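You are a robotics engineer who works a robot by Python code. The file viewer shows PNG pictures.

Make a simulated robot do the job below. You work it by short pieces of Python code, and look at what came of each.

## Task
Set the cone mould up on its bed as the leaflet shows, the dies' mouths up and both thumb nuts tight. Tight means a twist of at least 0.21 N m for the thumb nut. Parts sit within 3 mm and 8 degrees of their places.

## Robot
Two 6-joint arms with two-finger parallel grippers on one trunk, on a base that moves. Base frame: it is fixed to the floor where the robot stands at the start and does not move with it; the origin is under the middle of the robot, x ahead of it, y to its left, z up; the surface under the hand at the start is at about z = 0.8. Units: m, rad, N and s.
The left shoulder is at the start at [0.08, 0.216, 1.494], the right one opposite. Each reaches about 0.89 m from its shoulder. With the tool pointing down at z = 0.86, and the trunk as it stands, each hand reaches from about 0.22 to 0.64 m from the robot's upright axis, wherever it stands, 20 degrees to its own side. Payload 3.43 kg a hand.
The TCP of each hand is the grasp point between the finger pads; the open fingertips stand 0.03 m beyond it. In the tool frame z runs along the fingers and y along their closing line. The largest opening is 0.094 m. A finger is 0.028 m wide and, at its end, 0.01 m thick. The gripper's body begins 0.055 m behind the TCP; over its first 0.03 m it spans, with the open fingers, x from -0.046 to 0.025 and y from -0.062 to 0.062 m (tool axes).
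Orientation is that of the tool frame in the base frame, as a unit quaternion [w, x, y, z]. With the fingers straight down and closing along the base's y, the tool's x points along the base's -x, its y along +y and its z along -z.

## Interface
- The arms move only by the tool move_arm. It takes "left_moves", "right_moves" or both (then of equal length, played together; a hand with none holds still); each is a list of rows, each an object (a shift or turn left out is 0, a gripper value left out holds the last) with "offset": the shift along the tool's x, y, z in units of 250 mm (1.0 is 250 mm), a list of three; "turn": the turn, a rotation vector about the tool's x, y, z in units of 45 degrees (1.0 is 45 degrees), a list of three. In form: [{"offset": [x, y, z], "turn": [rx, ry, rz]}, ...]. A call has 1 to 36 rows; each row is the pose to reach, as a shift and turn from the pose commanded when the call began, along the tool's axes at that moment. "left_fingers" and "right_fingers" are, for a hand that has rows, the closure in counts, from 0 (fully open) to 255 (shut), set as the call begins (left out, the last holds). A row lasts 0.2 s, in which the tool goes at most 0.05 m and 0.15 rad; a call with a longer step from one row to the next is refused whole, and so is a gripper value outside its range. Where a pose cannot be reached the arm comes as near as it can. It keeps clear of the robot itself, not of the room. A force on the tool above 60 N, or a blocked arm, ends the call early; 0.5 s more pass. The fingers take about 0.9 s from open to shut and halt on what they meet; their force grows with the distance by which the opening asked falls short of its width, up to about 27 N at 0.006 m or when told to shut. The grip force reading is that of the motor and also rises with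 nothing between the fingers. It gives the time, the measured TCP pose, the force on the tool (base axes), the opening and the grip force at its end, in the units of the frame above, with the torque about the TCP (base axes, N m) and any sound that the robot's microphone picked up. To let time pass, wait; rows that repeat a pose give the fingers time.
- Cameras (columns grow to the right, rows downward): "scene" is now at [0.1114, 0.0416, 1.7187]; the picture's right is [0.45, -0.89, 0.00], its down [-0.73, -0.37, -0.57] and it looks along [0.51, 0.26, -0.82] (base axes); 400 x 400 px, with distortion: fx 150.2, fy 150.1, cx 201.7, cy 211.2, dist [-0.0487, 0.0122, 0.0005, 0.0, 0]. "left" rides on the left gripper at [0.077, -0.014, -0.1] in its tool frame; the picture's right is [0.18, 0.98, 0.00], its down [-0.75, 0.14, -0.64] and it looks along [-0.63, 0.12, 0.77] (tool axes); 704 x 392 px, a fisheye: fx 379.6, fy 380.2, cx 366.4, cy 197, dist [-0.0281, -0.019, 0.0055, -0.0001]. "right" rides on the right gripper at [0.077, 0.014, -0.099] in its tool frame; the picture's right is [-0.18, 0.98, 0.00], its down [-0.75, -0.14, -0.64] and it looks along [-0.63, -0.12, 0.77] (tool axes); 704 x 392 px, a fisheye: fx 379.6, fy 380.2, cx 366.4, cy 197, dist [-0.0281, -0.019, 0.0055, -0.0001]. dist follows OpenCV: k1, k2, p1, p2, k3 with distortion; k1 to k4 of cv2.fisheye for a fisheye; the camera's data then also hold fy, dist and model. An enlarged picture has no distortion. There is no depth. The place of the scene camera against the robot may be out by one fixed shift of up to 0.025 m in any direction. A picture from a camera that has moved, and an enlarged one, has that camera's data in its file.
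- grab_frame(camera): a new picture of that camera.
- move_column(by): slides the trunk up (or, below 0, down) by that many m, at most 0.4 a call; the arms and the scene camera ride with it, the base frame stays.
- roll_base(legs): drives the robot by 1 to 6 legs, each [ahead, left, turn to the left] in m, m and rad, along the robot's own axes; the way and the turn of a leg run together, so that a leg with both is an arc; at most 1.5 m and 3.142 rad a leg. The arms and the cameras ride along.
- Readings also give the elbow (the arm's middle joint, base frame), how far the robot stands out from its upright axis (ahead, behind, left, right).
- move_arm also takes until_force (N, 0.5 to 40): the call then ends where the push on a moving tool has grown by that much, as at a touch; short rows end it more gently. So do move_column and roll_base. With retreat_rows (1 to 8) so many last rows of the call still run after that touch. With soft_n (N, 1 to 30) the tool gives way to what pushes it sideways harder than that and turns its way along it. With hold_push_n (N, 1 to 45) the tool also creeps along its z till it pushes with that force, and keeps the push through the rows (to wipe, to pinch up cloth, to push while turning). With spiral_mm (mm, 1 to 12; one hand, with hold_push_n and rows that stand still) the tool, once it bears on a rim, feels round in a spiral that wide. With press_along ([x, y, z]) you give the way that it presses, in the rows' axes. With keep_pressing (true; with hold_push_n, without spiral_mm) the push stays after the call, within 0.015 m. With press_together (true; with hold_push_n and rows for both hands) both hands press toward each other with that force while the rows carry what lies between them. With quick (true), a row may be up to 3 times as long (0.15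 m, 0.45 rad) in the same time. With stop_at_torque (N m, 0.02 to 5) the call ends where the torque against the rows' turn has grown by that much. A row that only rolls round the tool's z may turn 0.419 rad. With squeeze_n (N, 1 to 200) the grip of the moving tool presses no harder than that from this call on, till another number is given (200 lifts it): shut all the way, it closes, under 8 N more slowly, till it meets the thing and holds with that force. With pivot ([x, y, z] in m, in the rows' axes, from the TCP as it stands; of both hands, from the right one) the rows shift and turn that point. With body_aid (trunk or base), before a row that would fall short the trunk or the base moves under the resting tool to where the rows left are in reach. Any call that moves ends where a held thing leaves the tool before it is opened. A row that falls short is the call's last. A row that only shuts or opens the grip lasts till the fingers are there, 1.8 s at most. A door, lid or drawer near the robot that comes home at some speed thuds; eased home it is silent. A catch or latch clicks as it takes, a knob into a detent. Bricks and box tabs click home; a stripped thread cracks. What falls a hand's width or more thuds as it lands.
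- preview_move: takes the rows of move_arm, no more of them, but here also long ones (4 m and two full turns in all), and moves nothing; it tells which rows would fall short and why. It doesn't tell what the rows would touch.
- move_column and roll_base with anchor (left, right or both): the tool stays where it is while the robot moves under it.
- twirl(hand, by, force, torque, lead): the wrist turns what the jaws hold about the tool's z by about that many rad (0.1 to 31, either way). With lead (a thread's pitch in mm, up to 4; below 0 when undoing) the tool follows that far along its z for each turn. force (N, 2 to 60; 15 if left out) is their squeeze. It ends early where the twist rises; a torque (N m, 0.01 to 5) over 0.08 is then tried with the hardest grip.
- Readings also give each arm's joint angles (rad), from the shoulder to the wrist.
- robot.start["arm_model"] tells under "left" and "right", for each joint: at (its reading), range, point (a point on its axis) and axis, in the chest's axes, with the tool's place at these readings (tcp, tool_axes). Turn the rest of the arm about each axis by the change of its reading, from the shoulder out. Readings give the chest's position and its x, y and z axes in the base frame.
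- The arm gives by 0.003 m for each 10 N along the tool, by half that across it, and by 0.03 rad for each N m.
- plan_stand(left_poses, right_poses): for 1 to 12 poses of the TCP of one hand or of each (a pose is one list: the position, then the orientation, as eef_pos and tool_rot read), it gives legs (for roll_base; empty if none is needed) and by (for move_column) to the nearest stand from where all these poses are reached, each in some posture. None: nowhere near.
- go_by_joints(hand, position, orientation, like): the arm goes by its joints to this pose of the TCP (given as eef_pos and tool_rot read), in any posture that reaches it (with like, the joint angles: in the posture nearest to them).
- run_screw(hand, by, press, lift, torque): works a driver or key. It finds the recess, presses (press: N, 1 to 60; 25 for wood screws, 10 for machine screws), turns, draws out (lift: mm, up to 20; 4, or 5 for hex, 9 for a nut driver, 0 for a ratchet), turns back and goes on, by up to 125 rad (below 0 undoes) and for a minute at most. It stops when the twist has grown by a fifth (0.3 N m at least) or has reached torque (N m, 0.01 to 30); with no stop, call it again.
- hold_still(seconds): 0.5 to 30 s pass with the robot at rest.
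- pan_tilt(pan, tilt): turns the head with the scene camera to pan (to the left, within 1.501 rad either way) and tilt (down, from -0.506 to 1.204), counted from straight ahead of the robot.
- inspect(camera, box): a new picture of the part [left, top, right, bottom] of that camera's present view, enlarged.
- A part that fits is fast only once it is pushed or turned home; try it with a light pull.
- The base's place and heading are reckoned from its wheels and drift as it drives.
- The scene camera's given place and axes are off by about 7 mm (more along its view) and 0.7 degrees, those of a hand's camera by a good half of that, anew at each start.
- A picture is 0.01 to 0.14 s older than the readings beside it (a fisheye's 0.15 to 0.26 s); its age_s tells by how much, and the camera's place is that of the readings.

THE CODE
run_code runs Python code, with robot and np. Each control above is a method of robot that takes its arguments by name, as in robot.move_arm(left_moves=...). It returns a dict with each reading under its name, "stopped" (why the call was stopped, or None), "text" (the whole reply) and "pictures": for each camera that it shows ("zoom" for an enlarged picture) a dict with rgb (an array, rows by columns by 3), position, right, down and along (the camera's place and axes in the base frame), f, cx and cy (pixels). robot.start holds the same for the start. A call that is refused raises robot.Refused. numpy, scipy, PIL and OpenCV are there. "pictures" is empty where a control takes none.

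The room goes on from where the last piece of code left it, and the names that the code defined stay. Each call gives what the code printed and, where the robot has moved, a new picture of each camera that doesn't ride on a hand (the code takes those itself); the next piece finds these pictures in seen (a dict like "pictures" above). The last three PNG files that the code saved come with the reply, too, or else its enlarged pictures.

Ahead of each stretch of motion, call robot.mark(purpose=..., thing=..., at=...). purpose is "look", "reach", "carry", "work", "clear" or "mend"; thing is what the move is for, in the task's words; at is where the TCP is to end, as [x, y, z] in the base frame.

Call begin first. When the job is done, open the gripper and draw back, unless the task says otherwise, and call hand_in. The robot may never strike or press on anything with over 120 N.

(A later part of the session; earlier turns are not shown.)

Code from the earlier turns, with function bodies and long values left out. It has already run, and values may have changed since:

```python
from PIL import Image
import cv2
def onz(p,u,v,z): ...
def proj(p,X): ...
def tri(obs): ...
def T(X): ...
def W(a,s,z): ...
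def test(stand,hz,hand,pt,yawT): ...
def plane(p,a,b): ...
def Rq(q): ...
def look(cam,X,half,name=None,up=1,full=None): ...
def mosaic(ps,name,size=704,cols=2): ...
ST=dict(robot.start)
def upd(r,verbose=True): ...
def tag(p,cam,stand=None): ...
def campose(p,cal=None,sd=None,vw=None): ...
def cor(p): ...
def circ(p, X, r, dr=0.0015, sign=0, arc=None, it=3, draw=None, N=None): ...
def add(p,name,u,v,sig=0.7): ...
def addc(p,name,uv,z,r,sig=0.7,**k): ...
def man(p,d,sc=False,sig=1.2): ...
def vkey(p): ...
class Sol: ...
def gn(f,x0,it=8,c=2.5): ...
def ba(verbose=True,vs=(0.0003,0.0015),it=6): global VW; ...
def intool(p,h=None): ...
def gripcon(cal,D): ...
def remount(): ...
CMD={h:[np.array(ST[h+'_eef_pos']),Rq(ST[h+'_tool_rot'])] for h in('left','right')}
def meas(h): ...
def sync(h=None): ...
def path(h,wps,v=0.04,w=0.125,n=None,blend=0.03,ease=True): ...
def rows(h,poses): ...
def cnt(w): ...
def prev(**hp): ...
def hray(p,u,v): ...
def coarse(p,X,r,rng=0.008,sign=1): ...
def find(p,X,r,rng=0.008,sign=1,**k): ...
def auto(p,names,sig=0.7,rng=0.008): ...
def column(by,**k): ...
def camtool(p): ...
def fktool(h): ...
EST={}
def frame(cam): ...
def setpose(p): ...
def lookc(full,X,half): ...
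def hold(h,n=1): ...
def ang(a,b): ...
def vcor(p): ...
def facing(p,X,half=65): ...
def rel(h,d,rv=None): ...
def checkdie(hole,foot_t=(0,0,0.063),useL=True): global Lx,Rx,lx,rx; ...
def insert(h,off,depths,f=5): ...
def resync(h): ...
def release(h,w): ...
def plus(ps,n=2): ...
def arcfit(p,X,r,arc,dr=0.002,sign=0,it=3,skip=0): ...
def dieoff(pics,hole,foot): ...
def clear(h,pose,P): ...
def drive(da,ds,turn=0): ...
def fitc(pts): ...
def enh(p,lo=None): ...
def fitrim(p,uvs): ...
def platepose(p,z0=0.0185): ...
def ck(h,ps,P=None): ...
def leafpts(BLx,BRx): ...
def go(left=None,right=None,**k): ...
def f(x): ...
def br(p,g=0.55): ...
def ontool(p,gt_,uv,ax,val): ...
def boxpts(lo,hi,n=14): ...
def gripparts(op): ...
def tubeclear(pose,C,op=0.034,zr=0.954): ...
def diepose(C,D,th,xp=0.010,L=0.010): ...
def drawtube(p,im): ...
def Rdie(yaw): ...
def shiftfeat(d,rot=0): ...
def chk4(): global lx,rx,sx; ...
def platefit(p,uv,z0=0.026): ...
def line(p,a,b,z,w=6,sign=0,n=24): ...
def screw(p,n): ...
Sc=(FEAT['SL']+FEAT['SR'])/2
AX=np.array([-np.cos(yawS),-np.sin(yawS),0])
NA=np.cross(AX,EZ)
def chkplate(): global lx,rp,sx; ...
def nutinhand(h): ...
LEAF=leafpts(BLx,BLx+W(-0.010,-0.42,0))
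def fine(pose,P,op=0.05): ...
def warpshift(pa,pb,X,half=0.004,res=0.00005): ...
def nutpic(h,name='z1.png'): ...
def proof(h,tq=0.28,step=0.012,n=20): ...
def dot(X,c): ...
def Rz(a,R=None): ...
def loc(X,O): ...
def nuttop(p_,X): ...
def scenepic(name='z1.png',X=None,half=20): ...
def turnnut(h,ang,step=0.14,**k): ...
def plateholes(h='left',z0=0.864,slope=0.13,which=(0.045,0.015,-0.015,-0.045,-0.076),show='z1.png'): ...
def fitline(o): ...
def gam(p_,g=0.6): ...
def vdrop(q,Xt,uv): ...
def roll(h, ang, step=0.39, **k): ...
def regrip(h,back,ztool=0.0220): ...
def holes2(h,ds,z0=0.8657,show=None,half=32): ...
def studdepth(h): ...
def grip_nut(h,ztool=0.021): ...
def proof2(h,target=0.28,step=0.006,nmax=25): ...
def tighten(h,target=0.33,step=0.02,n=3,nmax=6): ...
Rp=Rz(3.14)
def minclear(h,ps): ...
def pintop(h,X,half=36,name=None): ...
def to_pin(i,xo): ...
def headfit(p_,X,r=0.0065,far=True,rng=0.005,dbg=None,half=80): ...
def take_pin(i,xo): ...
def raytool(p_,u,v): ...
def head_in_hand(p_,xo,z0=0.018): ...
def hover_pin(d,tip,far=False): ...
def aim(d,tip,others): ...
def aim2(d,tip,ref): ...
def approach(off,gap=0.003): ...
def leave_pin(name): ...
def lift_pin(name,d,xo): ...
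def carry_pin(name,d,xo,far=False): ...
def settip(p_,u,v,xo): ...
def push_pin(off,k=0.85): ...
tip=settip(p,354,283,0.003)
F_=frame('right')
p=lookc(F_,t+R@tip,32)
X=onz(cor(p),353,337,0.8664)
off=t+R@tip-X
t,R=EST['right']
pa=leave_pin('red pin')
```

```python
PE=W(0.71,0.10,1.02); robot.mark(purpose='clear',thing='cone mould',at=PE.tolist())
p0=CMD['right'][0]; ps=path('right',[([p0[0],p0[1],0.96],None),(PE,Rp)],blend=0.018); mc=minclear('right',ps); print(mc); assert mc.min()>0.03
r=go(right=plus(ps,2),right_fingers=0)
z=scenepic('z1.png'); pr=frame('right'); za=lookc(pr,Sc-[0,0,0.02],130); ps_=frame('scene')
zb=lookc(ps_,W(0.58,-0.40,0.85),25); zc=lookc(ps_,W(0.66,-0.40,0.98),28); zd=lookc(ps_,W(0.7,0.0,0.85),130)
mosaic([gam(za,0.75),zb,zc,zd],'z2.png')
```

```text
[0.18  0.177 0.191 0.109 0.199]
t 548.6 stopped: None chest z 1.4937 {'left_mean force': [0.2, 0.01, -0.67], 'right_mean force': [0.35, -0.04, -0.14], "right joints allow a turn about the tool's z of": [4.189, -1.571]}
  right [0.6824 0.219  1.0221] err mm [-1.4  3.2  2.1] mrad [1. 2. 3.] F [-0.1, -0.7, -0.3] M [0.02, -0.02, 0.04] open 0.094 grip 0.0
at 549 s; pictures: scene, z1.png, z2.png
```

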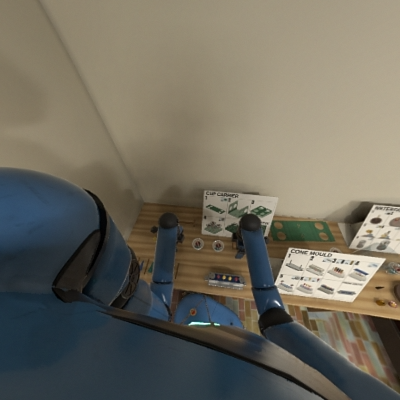

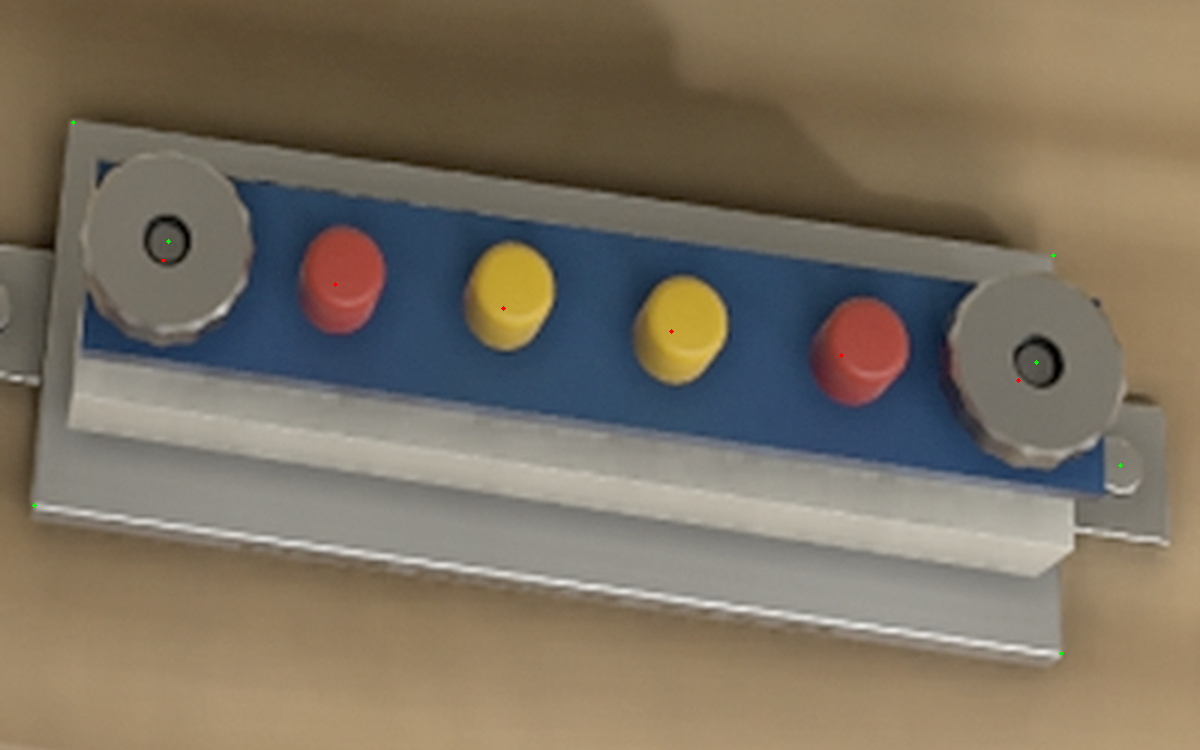

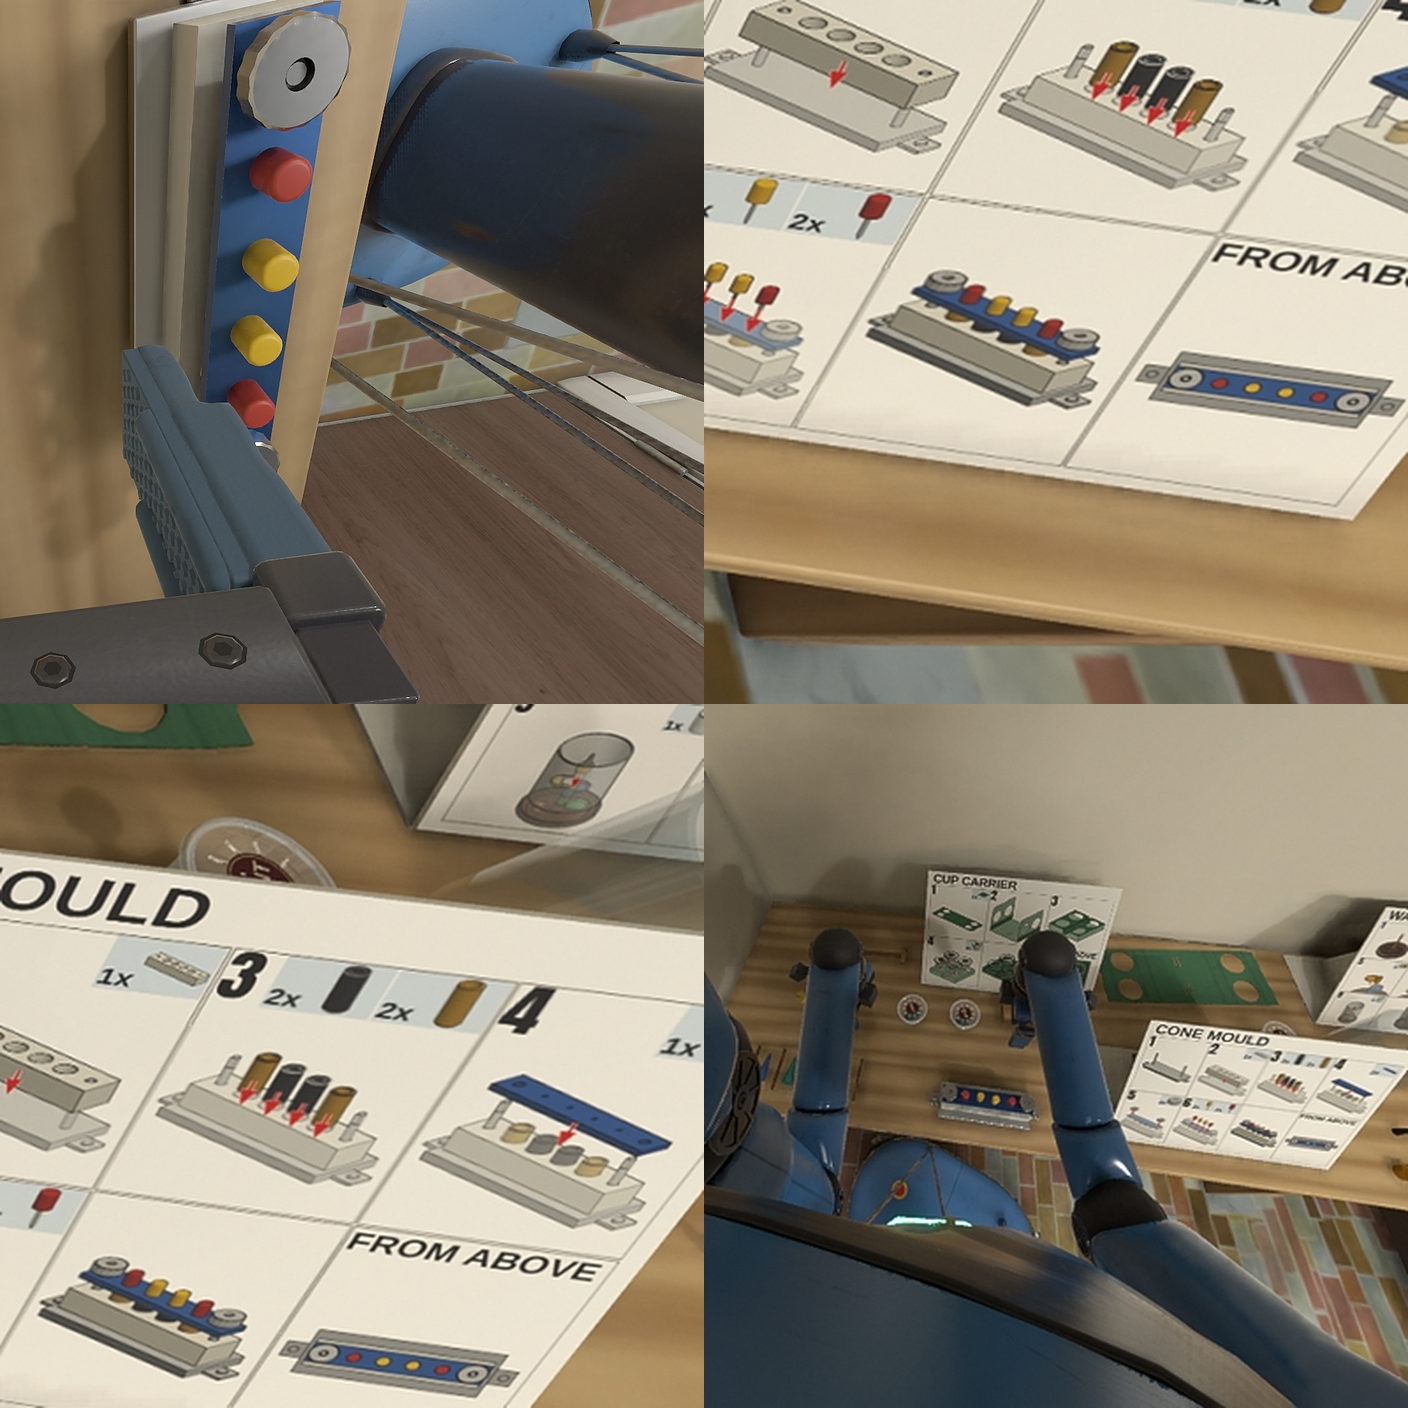

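```python
qs=cor(z); qs=dict(qs,position=qs['position']-[0.003,0,0])
for nm,(u,v),(us,vs) in (('right nut',(300,74),(1037,361)),('red R',(289,178),(866,340)),('yellow',(277,270),(688,318)),('yellow',(263,348),(514,283)),('red L',(258,412),(345,267))):
    X,e=tri([(cor(za),u,v),(qs,us/3-0.5,(vs+250)/3-0.5)]); print(nm,loc(X,Sc),e)
ze=lookc(frame('scene'),W(0.62,-0.3,0.9),75); im=ze['rgb'].copy()
for u,v in proj(cor(ze),LEAF[::7]): cv2.circle(im,(int(u),int(v)),0,(255,0,0),-1)
mosaic([im],'z1.png',size=900,cols=1); print(ST['left_opening'],ST['right_opening'])
```

```text
right nut [-75.76   0.68  -0.16] [0.0002, 0.0002]
red R [-46.11   0.01   0.83] [0.0002, 0.0002]
yellow [-15.07  -0.36   1.  ] [0.0003, 0.0003]
yellow [15.45  1.23  1.87] [0.0003, 0.0003]
red L [45.08 -0.15  2.38] [0.0003, 0.0003]
0.0505 0.094
at 549 s; pictures: z1.png
```

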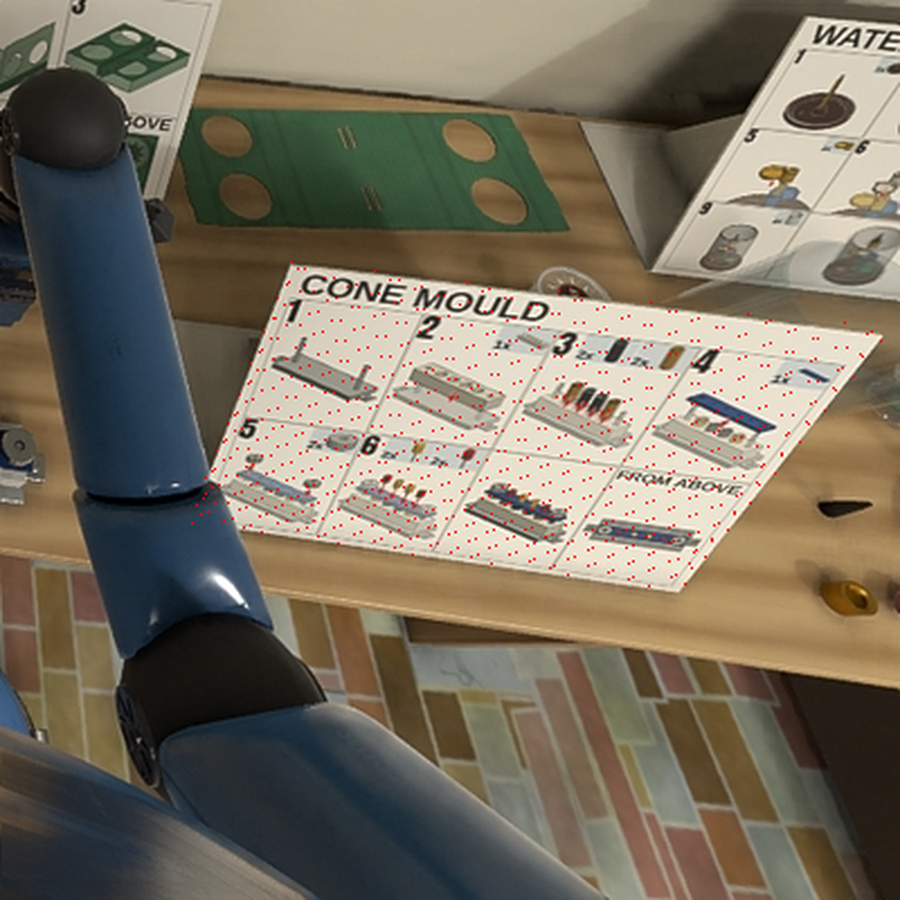

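Request:
hand_in()

```text
Handed in.
```

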